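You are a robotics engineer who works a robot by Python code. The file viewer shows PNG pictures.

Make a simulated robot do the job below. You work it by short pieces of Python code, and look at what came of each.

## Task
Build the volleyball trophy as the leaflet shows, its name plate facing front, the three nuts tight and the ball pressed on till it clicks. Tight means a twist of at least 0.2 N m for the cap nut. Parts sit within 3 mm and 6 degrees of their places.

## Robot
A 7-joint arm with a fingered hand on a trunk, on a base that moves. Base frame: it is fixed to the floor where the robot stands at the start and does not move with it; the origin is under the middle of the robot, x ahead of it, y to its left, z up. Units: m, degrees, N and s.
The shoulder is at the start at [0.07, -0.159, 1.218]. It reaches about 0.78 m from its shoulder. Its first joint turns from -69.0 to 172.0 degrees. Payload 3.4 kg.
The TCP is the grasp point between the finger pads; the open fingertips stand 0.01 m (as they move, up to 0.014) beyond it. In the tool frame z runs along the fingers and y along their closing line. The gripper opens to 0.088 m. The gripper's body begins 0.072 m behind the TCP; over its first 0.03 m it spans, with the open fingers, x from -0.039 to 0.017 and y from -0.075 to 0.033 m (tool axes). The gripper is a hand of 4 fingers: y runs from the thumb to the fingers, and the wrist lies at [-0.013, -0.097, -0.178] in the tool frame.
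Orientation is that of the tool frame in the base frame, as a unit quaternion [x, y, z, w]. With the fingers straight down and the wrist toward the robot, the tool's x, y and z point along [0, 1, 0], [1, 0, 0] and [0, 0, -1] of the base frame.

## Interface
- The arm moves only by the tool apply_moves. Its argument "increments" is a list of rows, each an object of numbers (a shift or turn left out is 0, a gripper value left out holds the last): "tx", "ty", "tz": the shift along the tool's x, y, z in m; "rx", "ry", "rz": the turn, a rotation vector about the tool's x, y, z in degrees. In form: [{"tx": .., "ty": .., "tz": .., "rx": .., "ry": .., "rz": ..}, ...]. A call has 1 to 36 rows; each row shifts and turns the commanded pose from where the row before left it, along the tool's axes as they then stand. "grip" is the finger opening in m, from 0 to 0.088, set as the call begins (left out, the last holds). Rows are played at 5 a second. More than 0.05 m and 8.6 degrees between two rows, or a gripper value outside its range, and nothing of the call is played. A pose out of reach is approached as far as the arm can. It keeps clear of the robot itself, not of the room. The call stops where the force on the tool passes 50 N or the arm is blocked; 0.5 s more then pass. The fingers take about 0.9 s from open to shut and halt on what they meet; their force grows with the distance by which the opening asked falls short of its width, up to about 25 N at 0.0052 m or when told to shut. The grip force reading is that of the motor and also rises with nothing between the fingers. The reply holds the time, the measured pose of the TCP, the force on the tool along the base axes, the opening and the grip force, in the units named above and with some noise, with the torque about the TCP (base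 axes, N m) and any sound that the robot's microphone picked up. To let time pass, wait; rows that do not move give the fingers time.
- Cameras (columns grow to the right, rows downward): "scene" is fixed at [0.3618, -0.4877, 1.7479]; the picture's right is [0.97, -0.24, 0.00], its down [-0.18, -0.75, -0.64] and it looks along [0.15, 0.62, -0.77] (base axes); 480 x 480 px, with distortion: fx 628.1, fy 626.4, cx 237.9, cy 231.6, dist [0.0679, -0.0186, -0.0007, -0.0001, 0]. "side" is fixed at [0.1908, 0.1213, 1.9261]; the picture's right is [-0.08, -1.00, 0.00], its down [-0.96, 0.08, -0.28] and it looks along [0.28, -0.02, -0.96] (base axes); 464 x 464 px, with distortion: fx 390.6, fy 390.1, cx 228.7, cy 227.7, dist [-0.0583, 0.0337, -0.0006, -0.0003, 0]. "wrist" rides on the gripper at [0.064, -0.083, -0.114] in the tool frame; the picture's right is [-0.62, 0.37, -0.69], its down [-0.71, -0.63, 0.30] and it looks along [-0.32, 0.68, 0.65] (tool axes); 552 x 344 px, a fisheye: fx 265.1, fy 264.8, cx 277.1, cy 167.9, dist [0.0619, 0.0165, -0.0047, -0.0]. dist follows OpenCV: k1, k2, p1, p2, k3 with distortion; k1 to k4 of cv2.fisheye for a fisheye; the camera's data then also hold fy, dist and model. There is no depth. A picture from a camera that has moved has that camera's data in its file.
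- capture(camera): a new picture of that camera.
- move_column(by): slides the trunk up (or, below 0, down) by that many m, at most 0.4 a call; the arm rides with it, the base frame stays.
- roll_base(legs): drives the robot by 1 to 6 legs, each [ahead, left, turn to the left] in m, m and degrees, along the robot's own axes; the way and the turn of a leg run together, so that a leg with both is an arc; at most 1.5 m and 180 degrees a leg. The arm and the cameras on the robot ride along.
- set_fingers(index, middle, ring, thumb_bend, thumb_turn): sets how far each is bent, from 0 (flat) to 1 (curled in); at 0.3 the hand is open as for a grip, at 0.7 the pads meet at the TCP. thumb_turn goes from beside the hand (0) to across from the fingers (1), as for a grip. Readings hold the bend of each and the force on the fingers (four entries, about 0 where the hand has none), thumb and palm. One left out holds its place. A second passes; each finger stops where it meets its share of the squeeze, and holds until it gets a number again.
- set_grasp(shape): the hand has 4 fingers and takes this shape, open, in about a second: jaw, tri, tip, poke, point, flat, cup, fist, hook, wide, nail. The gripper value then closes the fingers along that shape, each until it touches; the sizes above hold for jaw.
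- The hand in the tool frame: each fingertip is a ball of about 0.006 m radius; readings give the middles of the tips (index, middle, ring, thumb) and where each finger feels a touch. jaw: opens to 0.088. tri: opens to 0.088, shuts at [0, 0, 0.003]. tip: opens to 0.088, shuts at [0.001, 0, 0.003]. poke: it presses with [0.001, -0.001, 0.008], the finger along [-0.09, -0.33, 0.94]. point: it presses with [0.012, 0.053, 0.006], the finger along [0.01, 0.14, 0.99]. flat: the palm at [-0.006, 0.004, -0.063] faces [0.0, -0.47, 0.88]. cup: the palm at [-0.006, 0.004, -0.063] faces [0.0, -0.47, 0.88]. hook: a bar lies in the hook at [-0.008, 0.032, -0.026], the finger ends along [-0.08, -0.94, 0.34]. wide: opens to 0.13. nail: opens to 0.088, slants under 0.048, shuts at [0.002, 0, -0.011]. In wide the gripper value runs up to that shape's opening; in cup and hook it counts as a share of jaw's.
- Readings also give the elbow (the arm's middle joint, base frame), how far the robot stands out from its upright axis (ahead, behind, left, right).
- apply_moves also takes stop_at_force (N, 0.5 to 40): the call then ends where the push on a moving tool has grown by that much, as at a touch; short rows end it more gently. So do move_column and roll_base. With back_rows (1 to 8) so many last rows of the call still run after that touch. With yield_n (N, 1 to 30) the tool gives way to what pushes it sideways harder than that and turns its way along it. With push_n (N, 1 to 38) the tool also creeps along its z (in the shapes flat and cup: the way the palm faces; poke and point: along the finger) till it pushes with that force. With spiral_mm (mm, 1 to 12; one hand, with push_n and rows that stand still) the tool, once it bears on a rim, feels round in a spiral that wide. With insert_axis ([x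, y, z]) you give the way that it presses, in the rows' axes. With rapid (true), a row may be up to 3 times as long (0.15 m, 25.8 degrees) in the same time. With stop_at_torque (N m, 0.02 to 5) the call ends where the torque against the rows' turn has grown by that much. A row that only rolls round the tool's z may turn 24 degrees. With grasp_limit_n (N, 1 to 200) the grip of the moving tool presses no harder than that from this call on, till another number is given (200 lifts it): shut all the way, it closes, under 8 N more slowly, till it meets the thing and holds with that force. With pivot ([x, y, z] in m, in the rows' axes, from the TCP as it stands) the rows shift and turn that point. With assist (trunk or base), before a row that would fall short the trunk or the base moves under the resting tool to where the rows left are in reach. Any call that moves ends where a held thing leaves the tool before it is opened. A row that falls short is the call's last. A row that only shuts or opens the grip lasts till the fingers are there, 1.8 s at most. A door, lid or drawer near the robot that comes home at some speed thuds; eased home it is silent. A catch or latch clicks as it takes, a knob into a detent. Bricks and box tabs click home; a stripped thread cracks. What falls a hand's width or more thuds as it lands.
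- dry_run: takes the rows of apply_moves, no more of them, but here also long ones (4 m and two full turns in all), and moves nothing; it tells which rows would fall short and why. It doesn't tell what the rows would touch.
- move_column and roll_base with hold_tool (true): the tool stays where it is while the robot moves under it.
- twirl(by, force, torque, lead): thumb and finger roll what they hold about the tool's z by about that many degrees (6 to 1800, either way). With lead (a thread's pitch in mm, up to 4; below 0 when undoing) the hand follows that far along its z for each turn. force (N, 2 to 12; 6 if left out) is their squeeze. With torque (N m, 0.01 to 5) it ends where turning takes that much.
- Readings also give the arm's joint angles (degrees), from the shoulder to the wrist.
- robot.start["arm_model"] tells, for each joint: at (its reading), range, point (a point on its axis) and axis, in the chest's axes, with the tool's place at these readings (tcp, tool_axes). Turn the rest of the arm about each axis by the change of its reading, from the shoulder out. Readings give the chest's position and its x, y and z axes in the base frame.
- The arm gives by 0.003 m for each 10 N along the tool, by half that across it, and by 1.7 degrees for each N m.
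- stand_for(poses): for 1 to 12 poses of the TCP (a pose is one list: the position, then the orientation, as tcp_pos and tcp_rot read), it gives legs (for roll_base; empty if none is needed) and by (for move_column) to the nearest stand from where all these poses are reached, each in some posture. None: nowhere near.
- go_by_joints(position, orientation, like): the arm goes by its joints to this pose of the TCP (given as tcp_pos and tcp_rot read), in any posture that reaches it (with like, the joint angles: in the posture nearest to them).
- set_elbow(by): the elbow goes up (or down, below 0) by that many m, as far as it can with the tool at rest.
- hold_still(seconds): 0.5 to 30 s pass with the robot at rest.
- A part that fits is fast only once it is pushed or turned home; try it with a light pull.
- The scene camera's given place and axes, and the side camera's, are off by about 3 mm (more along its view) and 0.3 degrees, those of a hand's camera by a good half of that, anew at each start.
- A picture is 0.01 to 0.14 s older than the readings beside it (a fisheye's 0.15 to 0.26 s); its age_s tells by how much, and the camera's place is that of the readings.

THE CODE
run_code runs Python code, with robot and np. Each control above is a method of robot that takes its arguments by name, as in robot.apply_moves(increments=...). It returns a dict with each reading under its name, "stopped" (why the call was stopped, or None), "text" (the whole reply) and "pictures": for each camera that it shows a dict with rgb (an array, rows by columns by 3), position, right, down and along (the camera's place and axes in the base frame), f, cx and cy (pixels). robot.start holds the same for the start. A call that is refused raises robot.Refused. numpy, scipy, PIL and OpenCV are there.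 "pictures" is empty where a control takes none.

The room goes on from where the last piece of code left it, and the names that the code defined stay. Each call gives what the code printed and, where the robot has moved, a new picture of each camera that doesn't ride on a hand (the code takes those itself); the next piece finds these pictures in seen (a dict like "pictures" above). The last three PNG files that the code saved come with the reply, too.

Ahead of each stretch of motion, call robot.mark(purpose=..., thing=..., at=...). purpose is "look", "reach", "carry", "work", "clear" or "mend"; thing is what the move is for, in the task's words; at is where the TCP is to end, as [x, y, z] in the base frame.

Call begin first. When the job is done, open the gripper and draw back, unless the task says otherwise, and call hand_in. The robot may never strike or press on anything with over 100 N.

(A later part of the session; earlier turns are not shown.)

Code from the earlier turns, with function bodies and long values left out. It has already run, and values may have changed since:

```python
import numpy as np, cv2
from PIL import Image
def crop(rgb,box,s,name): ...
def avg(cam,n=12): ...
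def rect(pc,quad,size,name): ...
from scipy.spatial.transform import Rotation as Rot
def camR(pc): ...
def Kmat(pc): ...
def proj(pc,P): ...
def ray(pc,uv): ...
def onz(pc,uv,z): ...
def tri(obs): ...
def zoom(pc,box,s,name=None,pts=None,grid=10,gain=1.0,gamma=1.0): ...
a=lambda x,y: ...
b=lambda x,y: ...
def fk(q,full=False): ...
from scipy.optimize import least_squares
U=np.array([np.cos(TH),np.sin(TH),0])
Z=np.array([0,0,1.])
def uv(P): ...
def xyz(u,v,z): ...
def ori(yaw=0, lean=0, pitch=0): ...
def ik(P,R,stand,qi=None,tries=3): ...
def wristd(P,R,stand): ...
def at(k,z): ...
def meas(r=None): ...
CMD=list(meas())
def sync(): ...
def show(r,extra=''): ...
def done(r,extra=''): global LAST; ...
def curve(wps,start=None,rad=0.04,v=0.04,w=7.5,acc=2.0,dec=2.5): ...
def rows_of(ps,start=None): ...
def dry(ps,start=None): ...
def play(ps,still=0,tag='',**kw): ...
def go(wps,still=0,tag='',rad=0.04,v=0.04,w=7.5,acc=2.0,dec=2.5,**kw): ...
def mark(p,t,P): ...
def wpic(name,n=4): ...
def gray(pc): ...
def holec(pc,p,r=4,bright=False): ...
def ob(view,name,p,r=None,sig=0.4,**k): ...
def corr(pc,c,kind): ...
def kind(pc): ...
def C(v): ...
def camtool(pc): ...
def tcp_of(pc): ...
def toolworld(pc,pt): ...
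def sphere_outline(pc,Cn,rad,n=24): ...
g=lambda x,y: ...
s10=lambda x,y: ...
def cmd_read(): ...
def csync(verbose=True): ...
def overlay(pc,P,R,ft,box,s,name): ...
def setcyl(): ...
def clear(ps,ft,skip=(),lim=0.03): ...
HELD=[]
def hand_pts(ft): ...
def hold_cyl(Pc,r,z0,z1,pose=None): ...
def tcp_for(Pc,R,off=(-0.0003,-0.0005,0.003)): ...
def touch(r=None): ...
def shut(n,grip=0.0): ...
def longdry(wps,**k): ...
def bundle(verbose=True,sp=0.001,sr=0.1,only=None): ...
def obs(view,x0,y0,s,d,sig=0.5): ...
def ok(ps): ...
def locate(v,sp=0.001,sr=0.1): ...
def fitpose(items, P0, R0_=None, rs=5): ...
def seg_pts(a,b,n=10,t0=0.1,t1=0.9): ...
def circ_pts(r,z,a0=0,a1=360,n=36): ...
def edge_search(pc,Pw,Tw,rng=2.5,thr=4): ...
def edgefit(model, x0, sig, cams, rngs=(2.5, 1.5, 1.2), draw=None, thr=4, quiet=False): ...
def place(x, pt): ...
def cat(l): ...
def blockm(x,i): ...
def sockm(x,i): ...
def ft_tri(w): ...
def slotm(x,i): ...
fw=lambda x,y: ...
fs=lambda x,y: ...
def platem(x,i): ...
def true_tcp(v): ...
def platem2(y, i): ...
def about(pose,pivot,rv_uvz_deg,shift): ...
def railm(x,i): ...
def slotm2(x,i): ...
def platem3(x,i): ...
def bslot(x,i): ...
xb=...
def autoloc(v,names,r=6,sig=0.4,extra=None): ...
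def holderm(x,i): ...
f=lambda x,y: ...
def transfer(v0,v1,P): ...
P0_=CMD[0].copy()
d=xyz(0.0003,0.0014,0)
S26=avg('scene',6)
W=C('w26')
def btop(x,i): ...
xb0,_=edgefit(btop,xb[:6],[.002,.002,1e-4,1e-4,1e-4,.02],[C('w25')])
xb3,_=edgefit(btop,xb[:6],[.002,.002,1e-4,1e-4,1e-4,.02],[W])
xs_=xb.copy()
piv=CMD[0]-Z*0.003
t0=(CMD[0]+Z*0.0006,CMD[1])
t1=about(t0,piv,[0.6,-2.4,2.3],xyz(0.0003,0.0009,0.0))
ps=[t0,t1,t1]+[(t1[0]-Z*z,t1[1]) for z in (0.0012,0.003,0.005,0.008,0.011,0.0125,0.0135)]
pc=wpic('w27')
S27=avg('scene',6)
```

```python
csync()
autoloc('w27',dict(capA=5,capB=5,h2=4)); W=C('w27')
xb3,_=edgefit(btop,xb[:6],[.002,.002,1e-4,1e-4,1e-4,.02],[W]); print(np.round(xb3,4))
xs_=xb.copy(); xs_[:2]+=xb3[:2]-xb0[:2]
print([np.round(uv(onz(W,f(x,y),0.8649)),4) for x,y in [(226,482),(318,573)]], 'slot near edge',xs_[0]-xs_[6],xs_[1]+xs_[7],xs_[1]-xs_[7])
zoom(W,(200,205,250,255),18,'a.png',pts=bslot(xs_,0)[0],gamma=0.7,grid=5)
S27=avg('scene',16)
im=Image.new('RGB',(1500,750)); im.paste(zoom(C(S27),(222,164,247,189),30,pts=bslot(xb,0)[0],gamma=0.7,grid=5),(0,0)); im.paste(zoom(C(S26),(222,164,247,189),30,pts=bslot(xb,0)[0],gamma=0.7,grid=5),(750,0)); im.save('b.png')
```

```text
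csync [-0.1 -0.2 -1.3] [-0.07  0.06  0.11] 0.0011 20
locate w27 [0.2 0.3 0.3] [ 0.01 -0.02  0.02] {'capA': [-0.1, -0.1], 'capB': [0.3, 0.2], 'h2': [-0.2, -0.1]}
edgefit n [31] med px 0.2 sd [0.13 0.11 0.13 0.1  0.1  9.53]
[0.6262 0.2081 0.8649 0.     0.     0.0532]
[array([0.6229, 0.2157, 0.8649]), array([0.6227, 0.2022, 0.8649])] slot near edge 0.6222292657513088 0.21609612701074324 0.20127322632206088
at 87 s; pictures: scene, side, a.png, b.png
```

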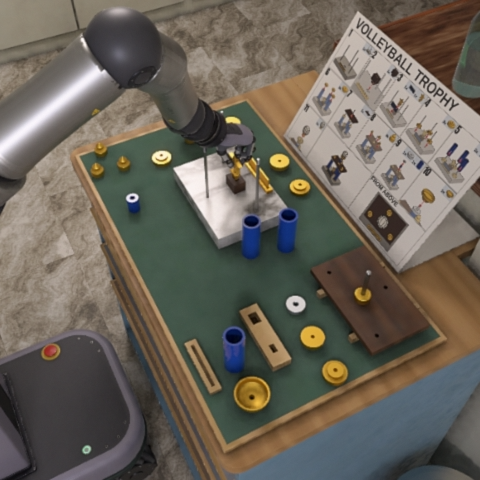

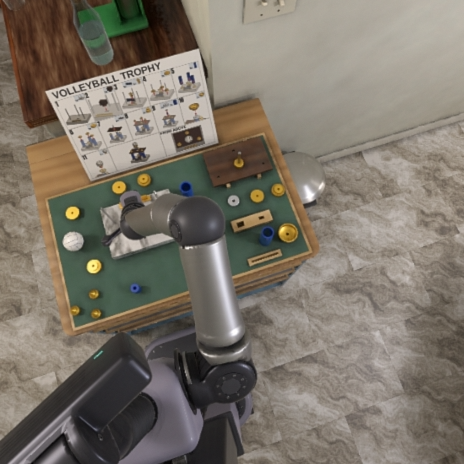

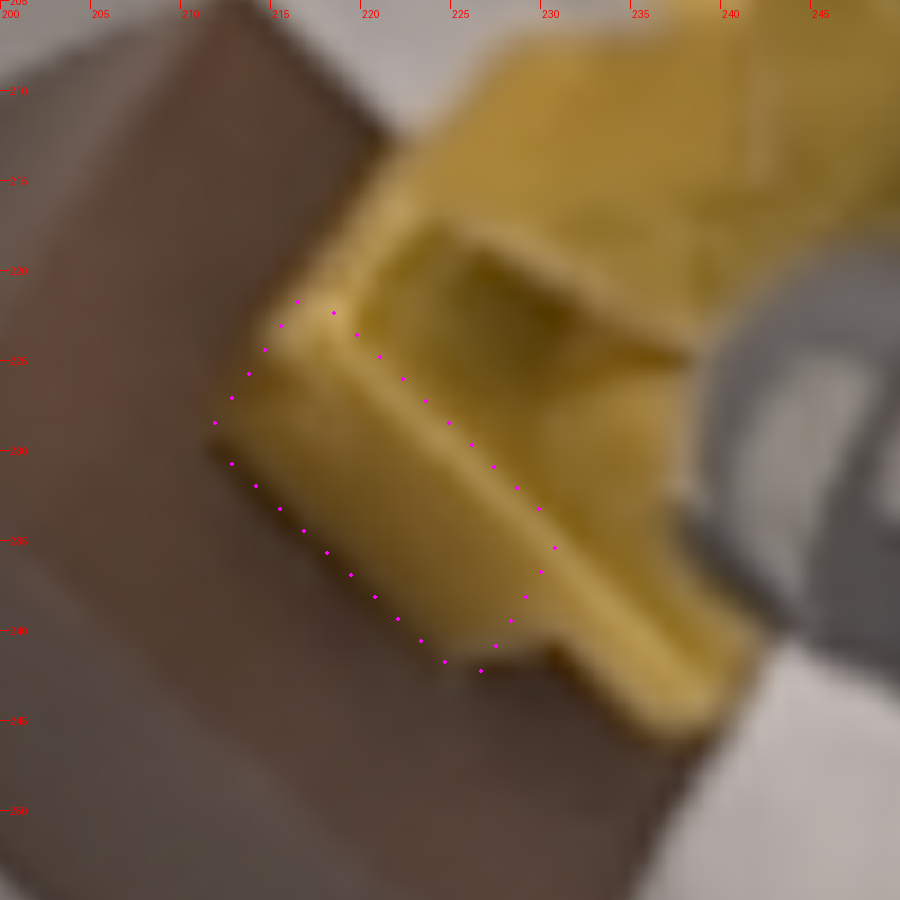

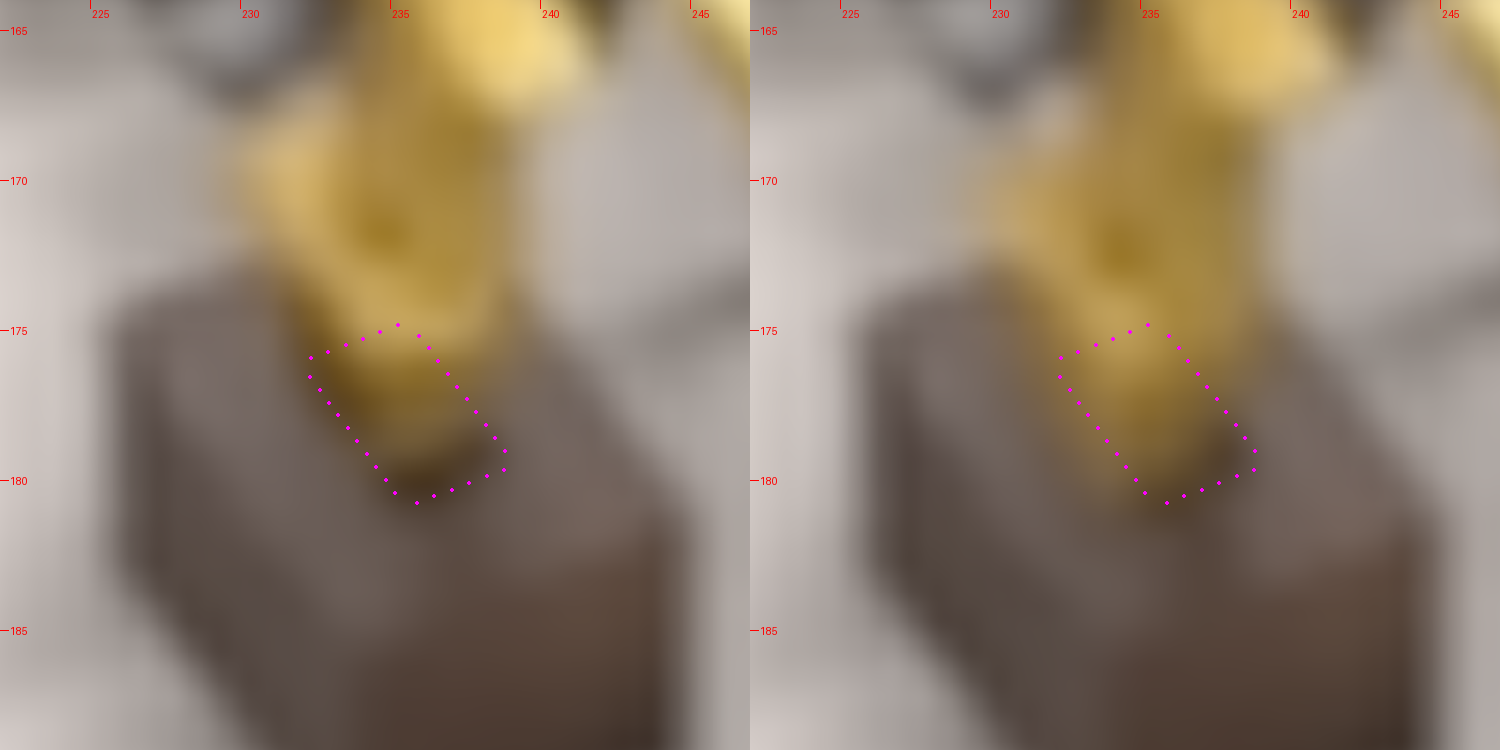

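```python
P0_=CMD[0].copy(); R_=CMD[1]
ps=[(P0_+xyz(0,dv/1000,-dz/1000),R_) for dv,dz in [(-0.6,-0.3),(-1.1,0),(-1.5,0.4),(-1.7,1.0),(-1.5,2.5),(-1.2,5),(-1.1,8),(-1.1,10.5),(-1.1,12)]]
r=play(ps,still=1,stop_at_force=4.0); print(touch())
pc=wpic('w28'); S28=avg('scene',6)
zoom(pc,(180,160,300,280),7,'a.png',gamma=0.7); zoom(C(S28),(200,125,280,205),11,'b.png',gamma=0.8)
```

```text
t 89.2 uvz [0.6256 0.2091 0.9072] err mm [-0.5 -0.8 11.3] deg [ 0.07 -0.06 -0.11] F [ 0.5 -0.8 -0.1] T [0.01, -0.02, 0.0] w 0.0035 ff 5.9 [2.5, 2.9, 0.0, 0.1, 5.3, 0.0] q [128.2, 9.0, 24.8, 110.4, 48.9, 30.8, -55.3] stop stopped in row 7: the force on the tool changed by as much as was asked; the commanded pose now lies on the row's line, as far along as the tool got ['touch: [[0.0077, 0.0036, 0.0032], [-0.0071, 0.0029, 0.003], -, [0.001, -0.0045, 0.0023]]', "joints allow a turn about the tool's z of: [330.0, -200.0]", "stopped in row 7: the force on the tool changed by as much as was asked; the commanded pose now lies on the row's line, as far along as the tool got"]
['fingertips: [[0.0088, 0.0078, 0.0036], [-0.0073, 0.006, 0.0022], [-0.0209, -0.0034, -0.0553], [0.0009, -0.0083, 0.0022]]', 'touch: [[0.0077, 0.0036, 0.0032], [-0.0071, 0.0029, 0.003], -, [0.001, -0.0045, 0.0023]]']
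at 89 s; pictures: scene, side, a.png, b.png
```

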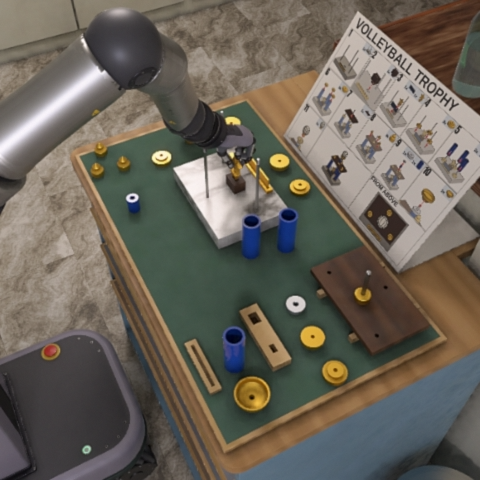

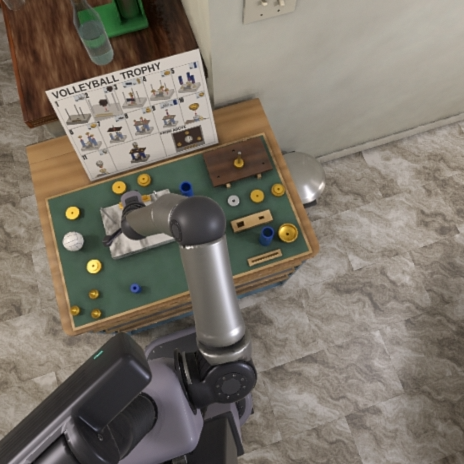

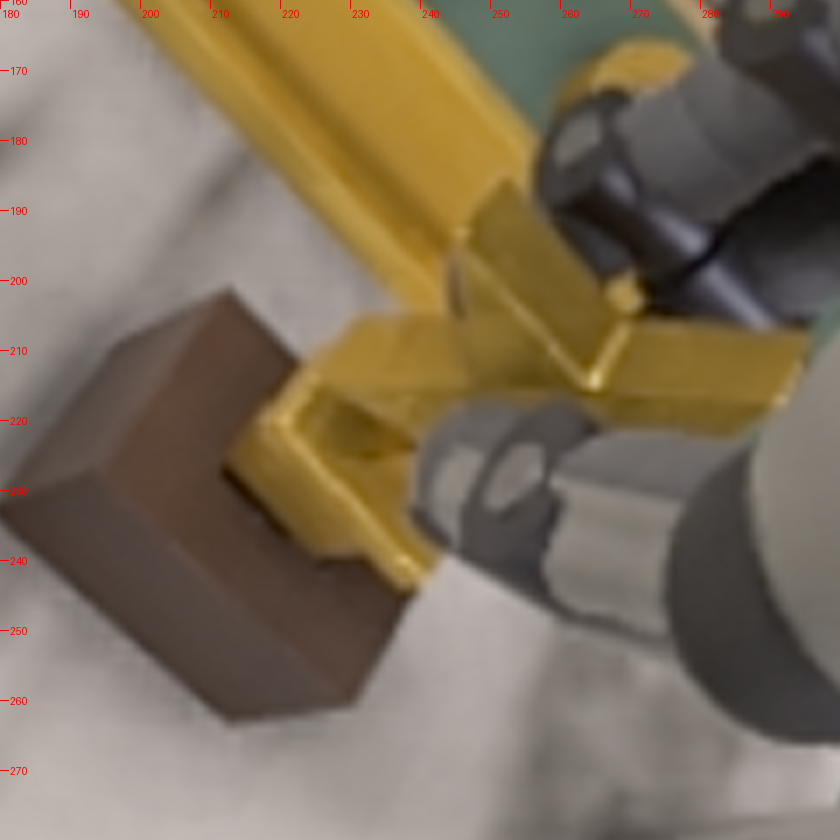

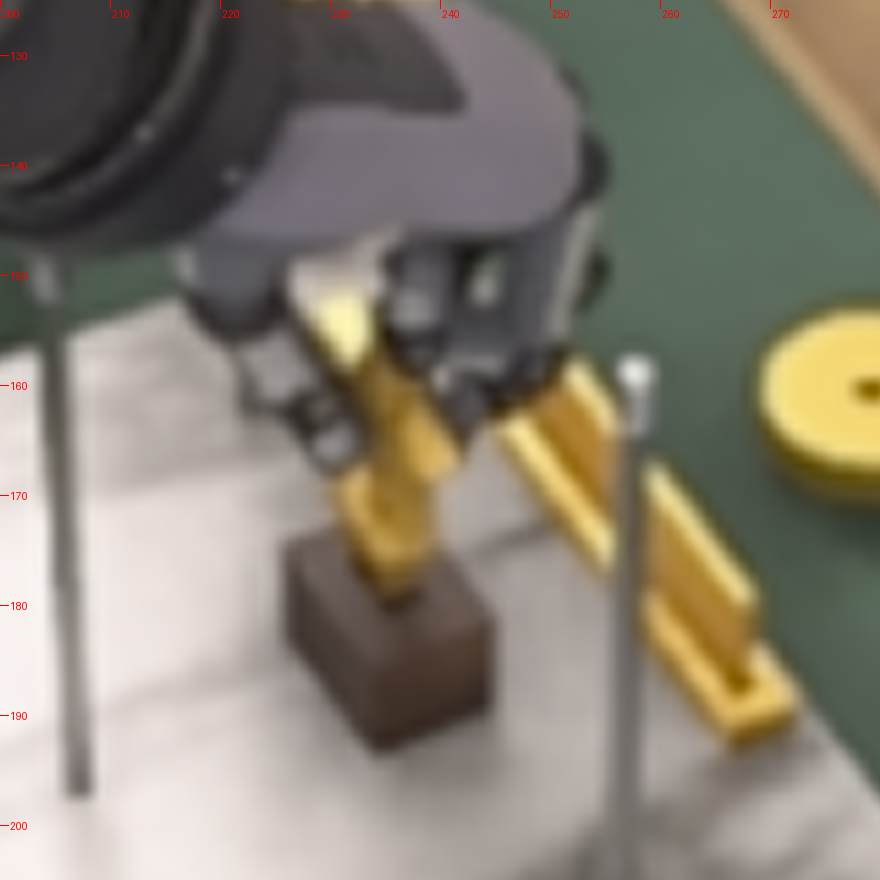

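```python
csync()
autoloc('w28',dict(capA=5,capB=5,h2=4)); W=C('w28')
xb3,_=edgefit(btop,xb[:6],[.002,.002,1e-4,1e-4,1e-4,.02],[W]); xs_=xb.copy(); xs_[:2]+=xb3[:2]-xb0[:2]; print(np.round(xs_,4))
def onu(pc,p,u):
    d=ray(pc,p); return pc['position']+d*(u-pc['position']@U)/(d@U)
O=xyz(0.5193,-0.1327,0.826-0.012); W24=C('w24')
M_={'Ln':(onu(W24,f(407,250),0.5153),f(462,233)),'Lf':(onu(W24,f(452,186),0.5233),f(506,176)),'notch':(onu(W24,f(545,395),0.5153),f(592,386)),'notchf':(onu(W24,f(590,322),0.5233),f(632,318)),
    'footL':(onz(W24,f(277,436),0.8285),f(283,417)),'footR':(onz(W24,f(430,586),0.8285),f(420,580)),'tNL':(O+xyz(-.0035,.0069,0),f(226,460)),'tNR':(O+xyz(-.0035,-.0069,0),f(320,561))}
for k,(P,p) in M_.items(): print(k,np.round(uv(P-O),4))
it=[(W,uv(P-O),p,0.6) for P,p in M_.values()]
def fun(x):
    R=Rot.from_rotvec(x[3:]).as_matrix(); Gt=uv(true_tcp('w28')[0])
    gp=R.T@(Gt-x[:3])
    return np.r_[np.concatenate([(proj(pc,xyz(*(x[:3]+R@m)))[0]-p)/s for pc,m,p,s in it]),(x[2]-0.8648)/0.0003,(gp[0]-0.0003)/0.0006]
o=least_squares(fun,[0.6256,0.2085,0.865,0,0,0],x_scale=0.001); print(np.round(o.x[:3],4),np.round(np.degrees(o.x[3:]),1),np.round(o.fun,1))
zoom(W,(200,205,250,255),18,'a.png',pts=bslot(xs_,0)[0],gamma=0.7,grid=5)
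```

```text
csync [0.5 0.5 0. ] [-0.07  0.09  0.13] 0.0012 20
locate w28 [-0.6  0.4  1.7] [ 0.03 -0.07 -0.01] {'capA': [-0.0, 0.1], 'capB': [0.1, 0.1], 'h2': [-0.3, -0.3]}
edgefit n [31] med px 0.24 sd [0.14 0.11 0.12 0.1  0.1  9.4 ]
[ 0.6258  0.2086  0.8649 -0.      0.      0.0116  0.004   0.0074]
Ln [-0.004   0.0233  0.0487]
Lf [0.004  0.0228 0.0481]
notch [-0.004   0.0064  0.0483]
notchf [0.004  0.0064 0.0489]
footL [-0.0048  0.0104  0.0145]
footR [-0.0055 -0.0111  0.0145]
tNL [-0.0035  0.0069  0.    ]
tNR [-0.0035 -0.0069  0.    ]
[0.6264 0.2092 0.865 ] [ 5.3  0.3 -0.5] [ 0.5 -0.2  0.  -0.7 -1.5  0.6 -0.6  0.4  0.9  1.4  1.5  1.3 -0.2 -0.2
 -1.6 -1.6  0.7 -1.8]
at 89 s; pictures: scene, side, a.png
```

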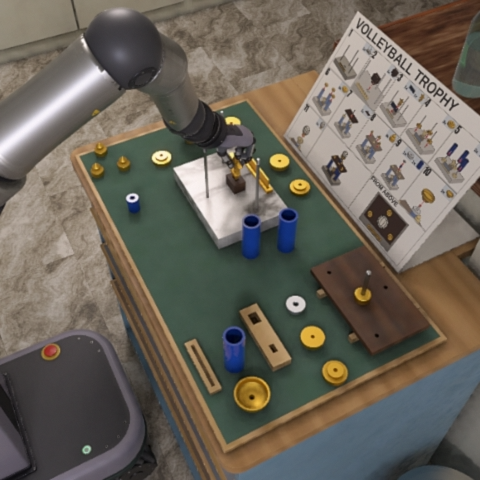

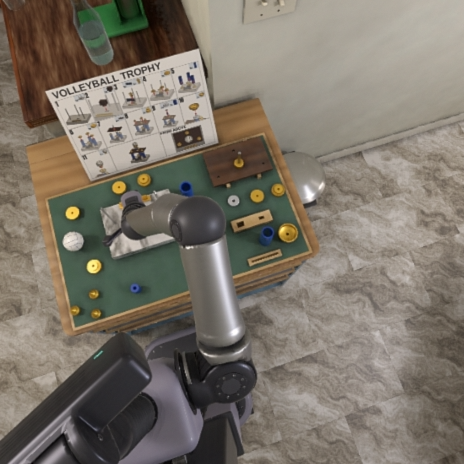

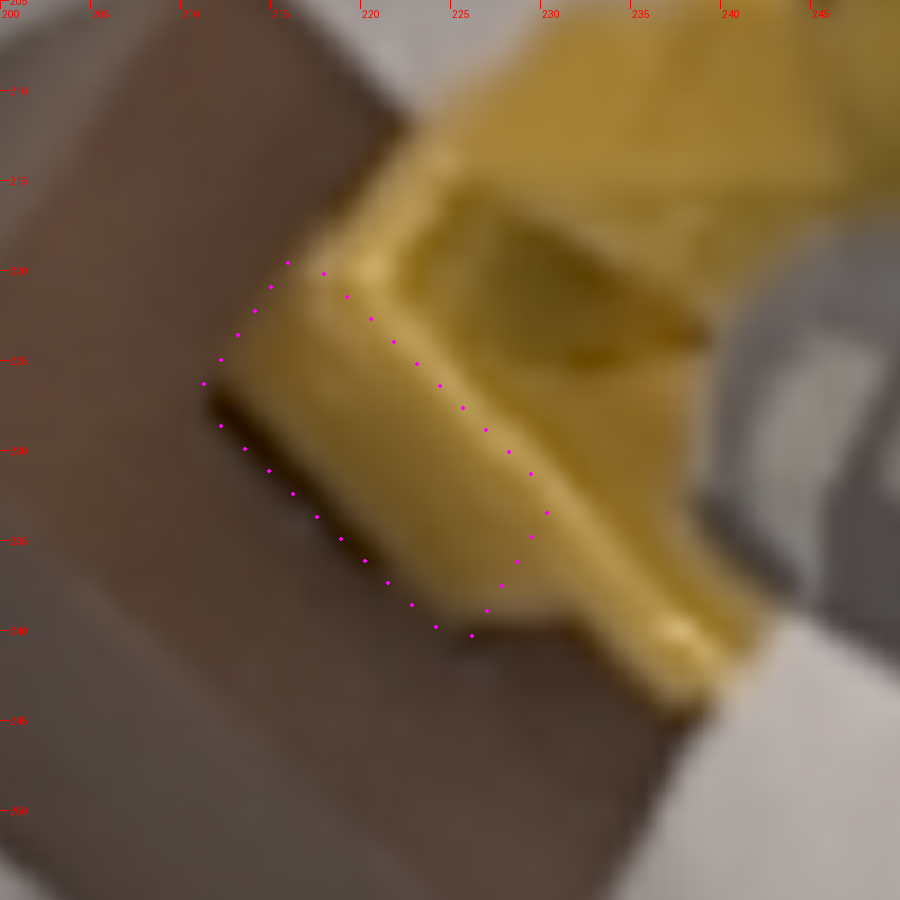

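```python
piv=xyz(0.6263,0.2092,0.865)
t0=(CMD[0]+Z*0.0018,CMD[1])
t1=about(CMD,piv,[-4.5,0,0.8],xyz(-0.0005,-0.0007,0.0018))
t2=(t1[0]-Z*0.0010,t1[1])
play([t0,t1,t2],still=2)
def starfit(v,pix):
    autoloc(v,dict(capA=5,capB=5,h2=4)); W=C(v)
    xb3,_=edgefit(btop,xb[:6],[.002,.002,1e-4,1e-4,1e-4,.02],[W]); xs_=xb.copy(); xs_[:2]+=xb3[:2]-xb0[:2]; print('slot',np.round(xs_[:3],4))
    return W,xs_
pc=wpic('w29'); W,xs_=starfit('w29',None)
Tn=transfer('w28','w29',xyz(0.6263,0.2092,0.8652)); print(uv(Tn))
im=Image.new('RGB',(1680,840)); im.paste(zoom(C('w28'),(200,175,300,275),8.4,gamma=0.7),(0,0)); im.paste(zoom(W,(200,175,300,275),8.4,gamma=0.7),(840,0)); im.save('b.png')
zoom(W,(200,205,250,255),18,'a.png',pts=bslot(xs_,0)[0],gamma=0.7,grid=5)
```

```text
t 90.3 uvz [0.6247 0.2115 0.91  ] err mm [-0.8 -0.7  2.1] deg [ 0.07 -0.24 -0.19] F [ 0.2  0.1 -0.2] T [0.01, -0.01, 0.0] w 0.0032 ff 5.7 [2.4, 2.8, 0.0, 0.0, 5.5, 0.1] q [129.4, 3.7, 23.8, 109.4, 54.2, 31.3, -58.2] stop None ['mean force: [0.28, 0.22, -0.53]', 'touch: [[0.0073, 0.0043, 0.0029], [-0.0067, 0.0033, 0.0028], -, [0.0004, -0.005, 0.0032]]', "joints allow a turn about the tool's z of: [330.0, -200.0]"]
locate w29 [-0.   1.2 -0.1] [-0.04 -0.03  0.05] {'capA': [-0.1, -0.2], 'capB': [0.2, 0.3], 'h2': [-0.2, 0.0]}
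edgefit n [30] med px 0.25 sd [ 0.11  0.13  0.11  0.1   0.1  11.54]
slot [0.6264 0.2085 0.8649]
[0.62593555 0.20878251 0.86590382]
at 90 s; pictures: scene, side, b.png, a.png
```

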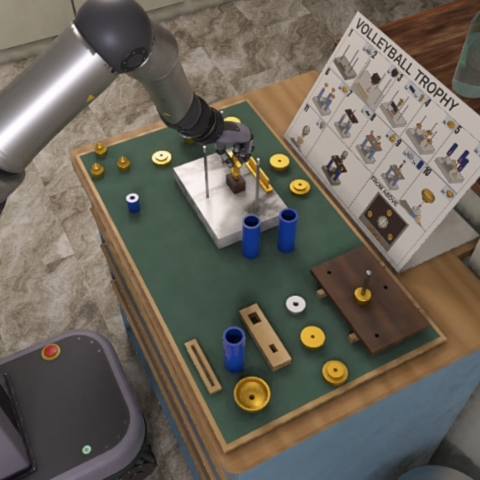

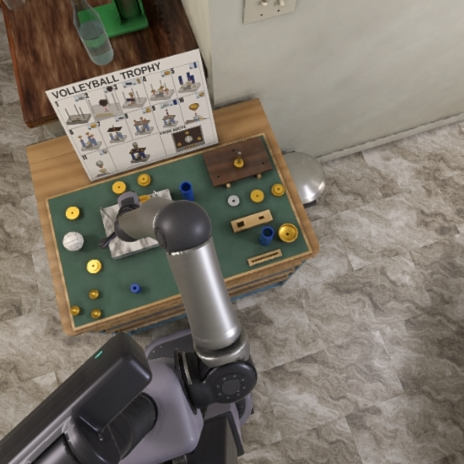

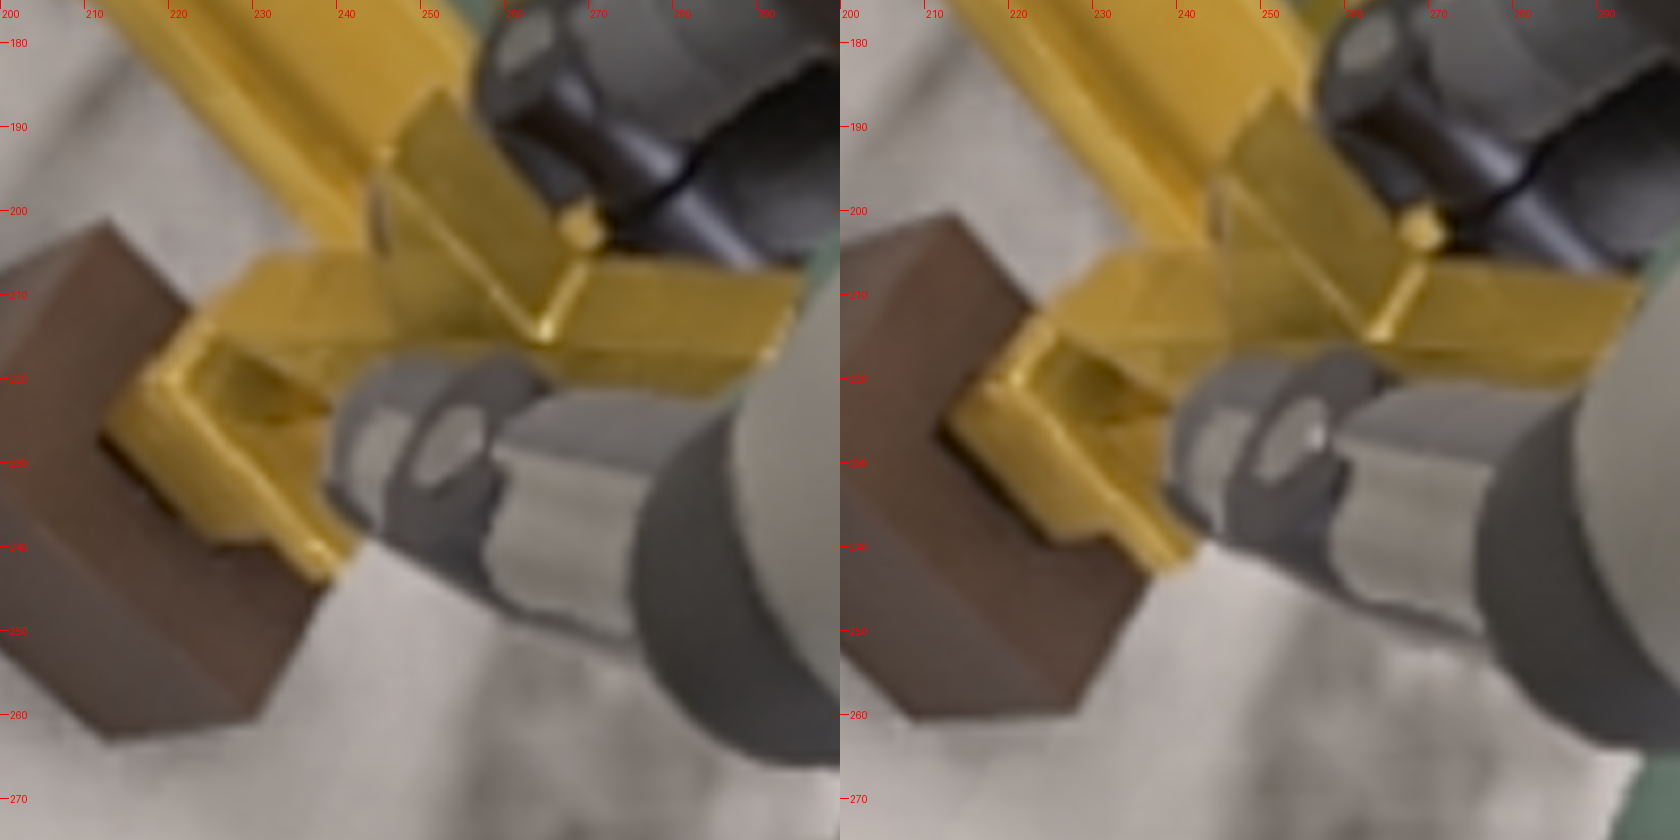

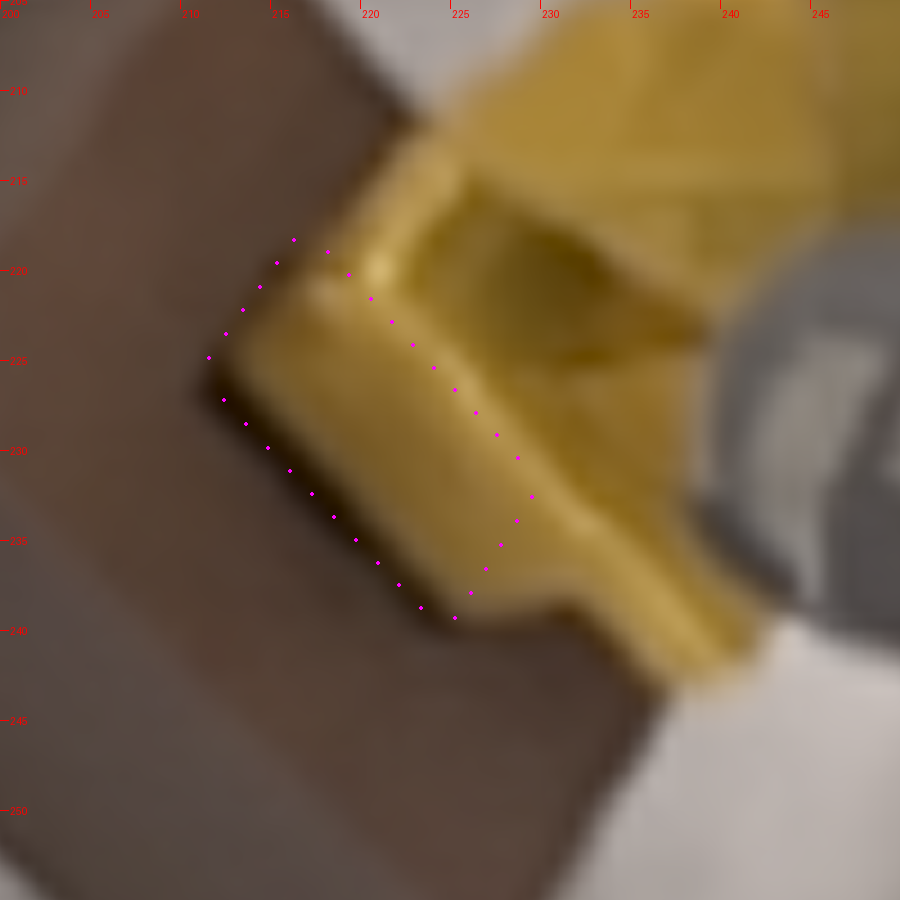

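```python
P0_=CMD[0].copy(); R_=CMD[1]
ps=[(P0_+xyz(0,-0.0001,-dz/1000),R_) for dz in (0.8,2,4,6.5,9,11,12.5,13.5)]
r=play(ps,still=1,stop_at_force=3.0); print(touch())
pc=wpic('w30'); S30=avg('scene',6)
zoom(pc,(180,160,300,280),7,'a.png',gamma=0.7); zoom(C(S30),(200,125,280,205),11,'b.png',gamma=0.8)
```

```text
t 92.3 uvz [0.6265 0.2126 0.896 ] err mm [1.  0.5 1.6] deg [ 0.07 -0.24 -0.19] F [0.3 0.1 0.6] T [-0.01, -0.01, -0.02] w 0.0032 ff 5.4 [2.4, 3.1, 0.0, 0.0, 5.4, 0.0] q [126.8, 3.7, 23.9, 108.4, 51.7, 32.4, -56.6] stop None ['touch: [[0.0087, 0.0042, 0.0027], [-0.0069, 0.0031, 0.0029], -, [0.0009, -0.0056, 0.0027]]', "joints allow a turn about the tool's z of: [330.0, -190.0]"]
['fingertips: [[0.0088, 0.0078, 0.0036], [-0.0073, 0.006, 0.0022], [-0.0209, -0.0034, -0.0553], [0.0013, -0.0087, 0.0025]]', 'touch: [[0.0087, 0.0042, 0.0027], [-0.0069, 0.0031, 0.0029], -, [0.0009, -0.0056, 0.0027]]']
at 92 s; pictures: scene, side, a.png, b.png
```

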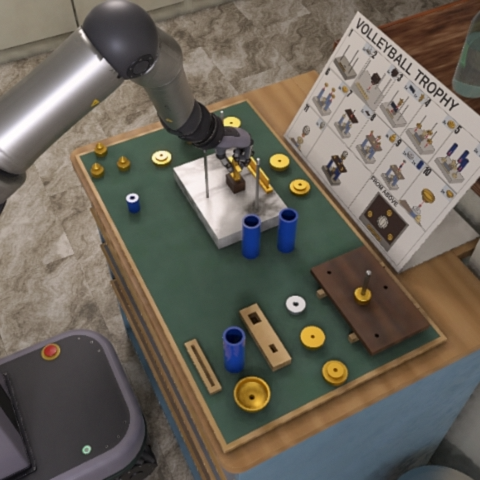

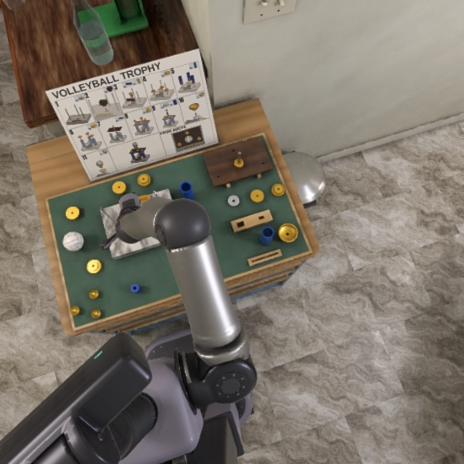

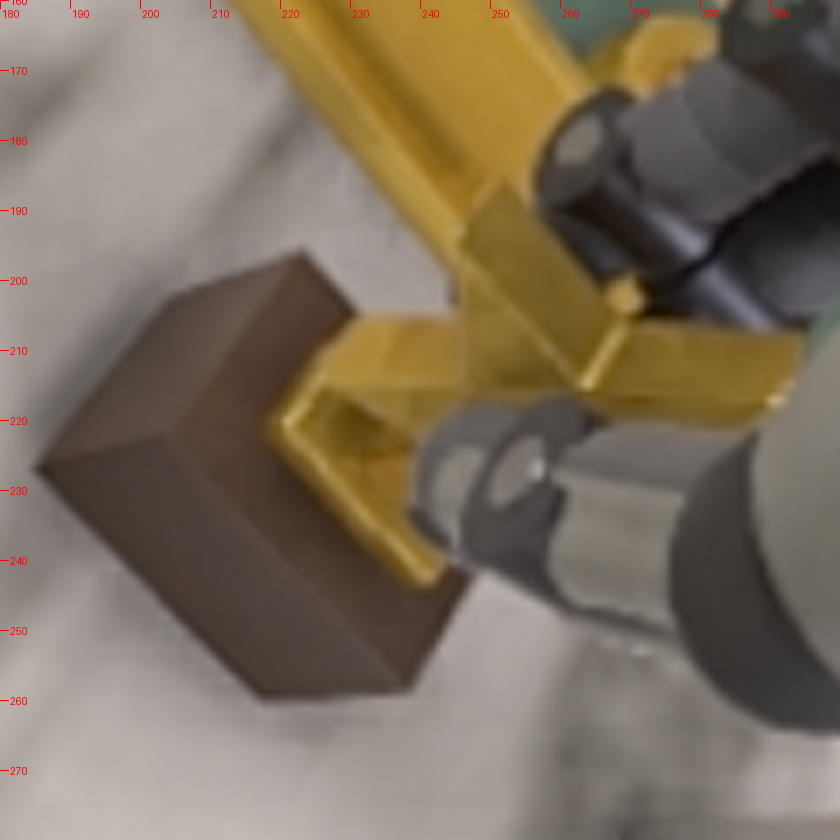

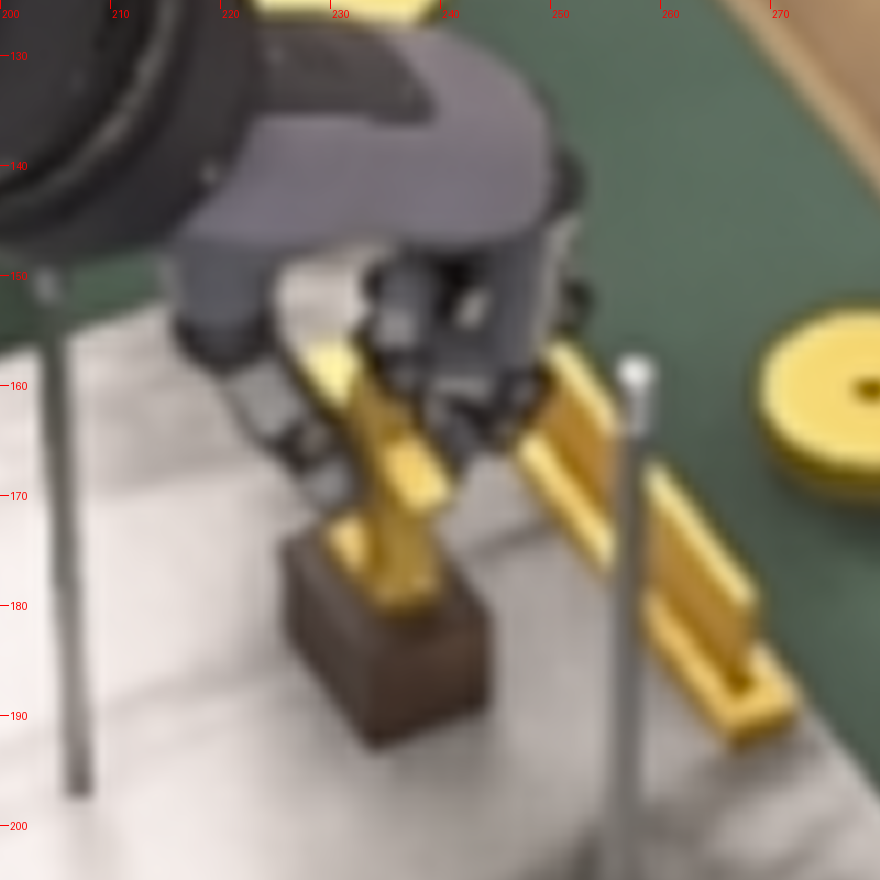

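```python
HELD.clear()
def facing(pc,Cw):  # azimuth (deg, uv frame) from the point toward the camera
    d=uv(pc['position']-Cw); return np.degrees(np.arctan2(d[1],d[0]))
def collarm(cams):
    def m(x,i):
        Rf,hf,Rb_,hb,rh=x[6:11]; az=facing(cams[i],xyz(*x[:3]))
        E=[circ_pts(Rf,0,az-70,az+70,16),circ_pts(Rf,hf,az-110,az+110,24),circ_pts(Rb_,hb,0,360,30),circ_pts(Rb_,hf,az-60,az+60,10),circ_pts(rh,hb,az-90,az+90,8)]
        return place(x,cat(E))
    return m
cams=[C('w2'),C('w5'),C('S0'),C('w1')]
xcB,sd=edgefit(collarm(cams),[0.750,0.1675,0.810,0,0,0,0.0205,0.009,0.0125,0.015,0.0035],[.002]*3+[1e-4]*3+[.002]*5,cams,rngs=(2,1.5,1.0),draw=('a.png',420)); print(np.round(xcB,4))
cams=[C('w9'),C('w11'),C('S0'),C('D0')]
xcA,sd=edgefit(collarm(cams),np.r_[0.5343,0.3745,xcB[2:]],[.002]*3+[1e-4]*3+[.001]*5,cams,rngs=(2,1.5,1.0),draw=('b.png',420)); print(np.round(xcA,4))
def sil(pc,Cw,r,z0,z1,n=12,sides=(1,-1)):
    az=np.radians(facing(pc,Cw)); d=np.linalg.norm((pc['position']-Cw)[:2]); be=np.arccos(min(r/d,1)); E=[]
    for s in sides: a=az+s*be; E.append(seg_pts((r*np.cos(a),r*np.sin(a),z0),(r*np.cos(a),r*np.sin(a),z1),n,0,1))
    return cat(E)
def rodm(cams,zr):
    def m(x,i): return place(x,sil(cams[i],xyz(*x[:3]),x[6],*zr[i],24))
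    return m
cams=[C('w13'),C('w18'),C('w25'),C('w11')]
xL,sd=edgefit(rodm(cams,[(0.005,0.115),(0.02,0.11),(0.01,0.11),(0.005,0.05)]),[0.6328,0.2800,0.842,0,0,0,0.003],[.002,.002,1e-5,.003,.003,1e-5,.001],cams,rngs=(2,1.5,1.0)); print(np.round(xL,4))
im=Image.new('RGB',(1500,750)); im.paste(zoom(C('w13'),(415,85,475,145),12.5,gamma=0.8),(0,0)); im.paste(zoom(C('w25'),(200,45,260,105),12.5,gamma=0.8),(750,0)); im.save('c.png')
```

```text
edgefit n [82, 75, 77, 77] med px 0.13 sd [0.11 0.09 0.26 0.1  0.1  0.1  0.07 0.22 0.08 0.26 0.12]
[ 0.7503  0.1675  0.8094  0.     -0.      0.      0.02    0.0093  0.013
  0.0155  0.0032]
edgefit n [84, 87, 77, 60] med px 0.15 sd [0.13 0.2  0.17 0.1  0.1  0.1  0.08 0.13 0.09 0.15 0.18]
[ 0.5342  0.3741  0.8103  0.     -0.      0.      0.02    0.0093  0.0129
  0.0154  0.003 ]
edgefit n [45, 48, 45, 43] med px 0.2 sd [0.1  0.05 0.01 0.59 1.19 0.01 0.02]
[6.329e-01 2.801e-01 8.420e-01 5.000e-04 6.500e-03 0.000e+00 2.900e-03]
at 92 s; pictures: a.png, b.png, c.png
```

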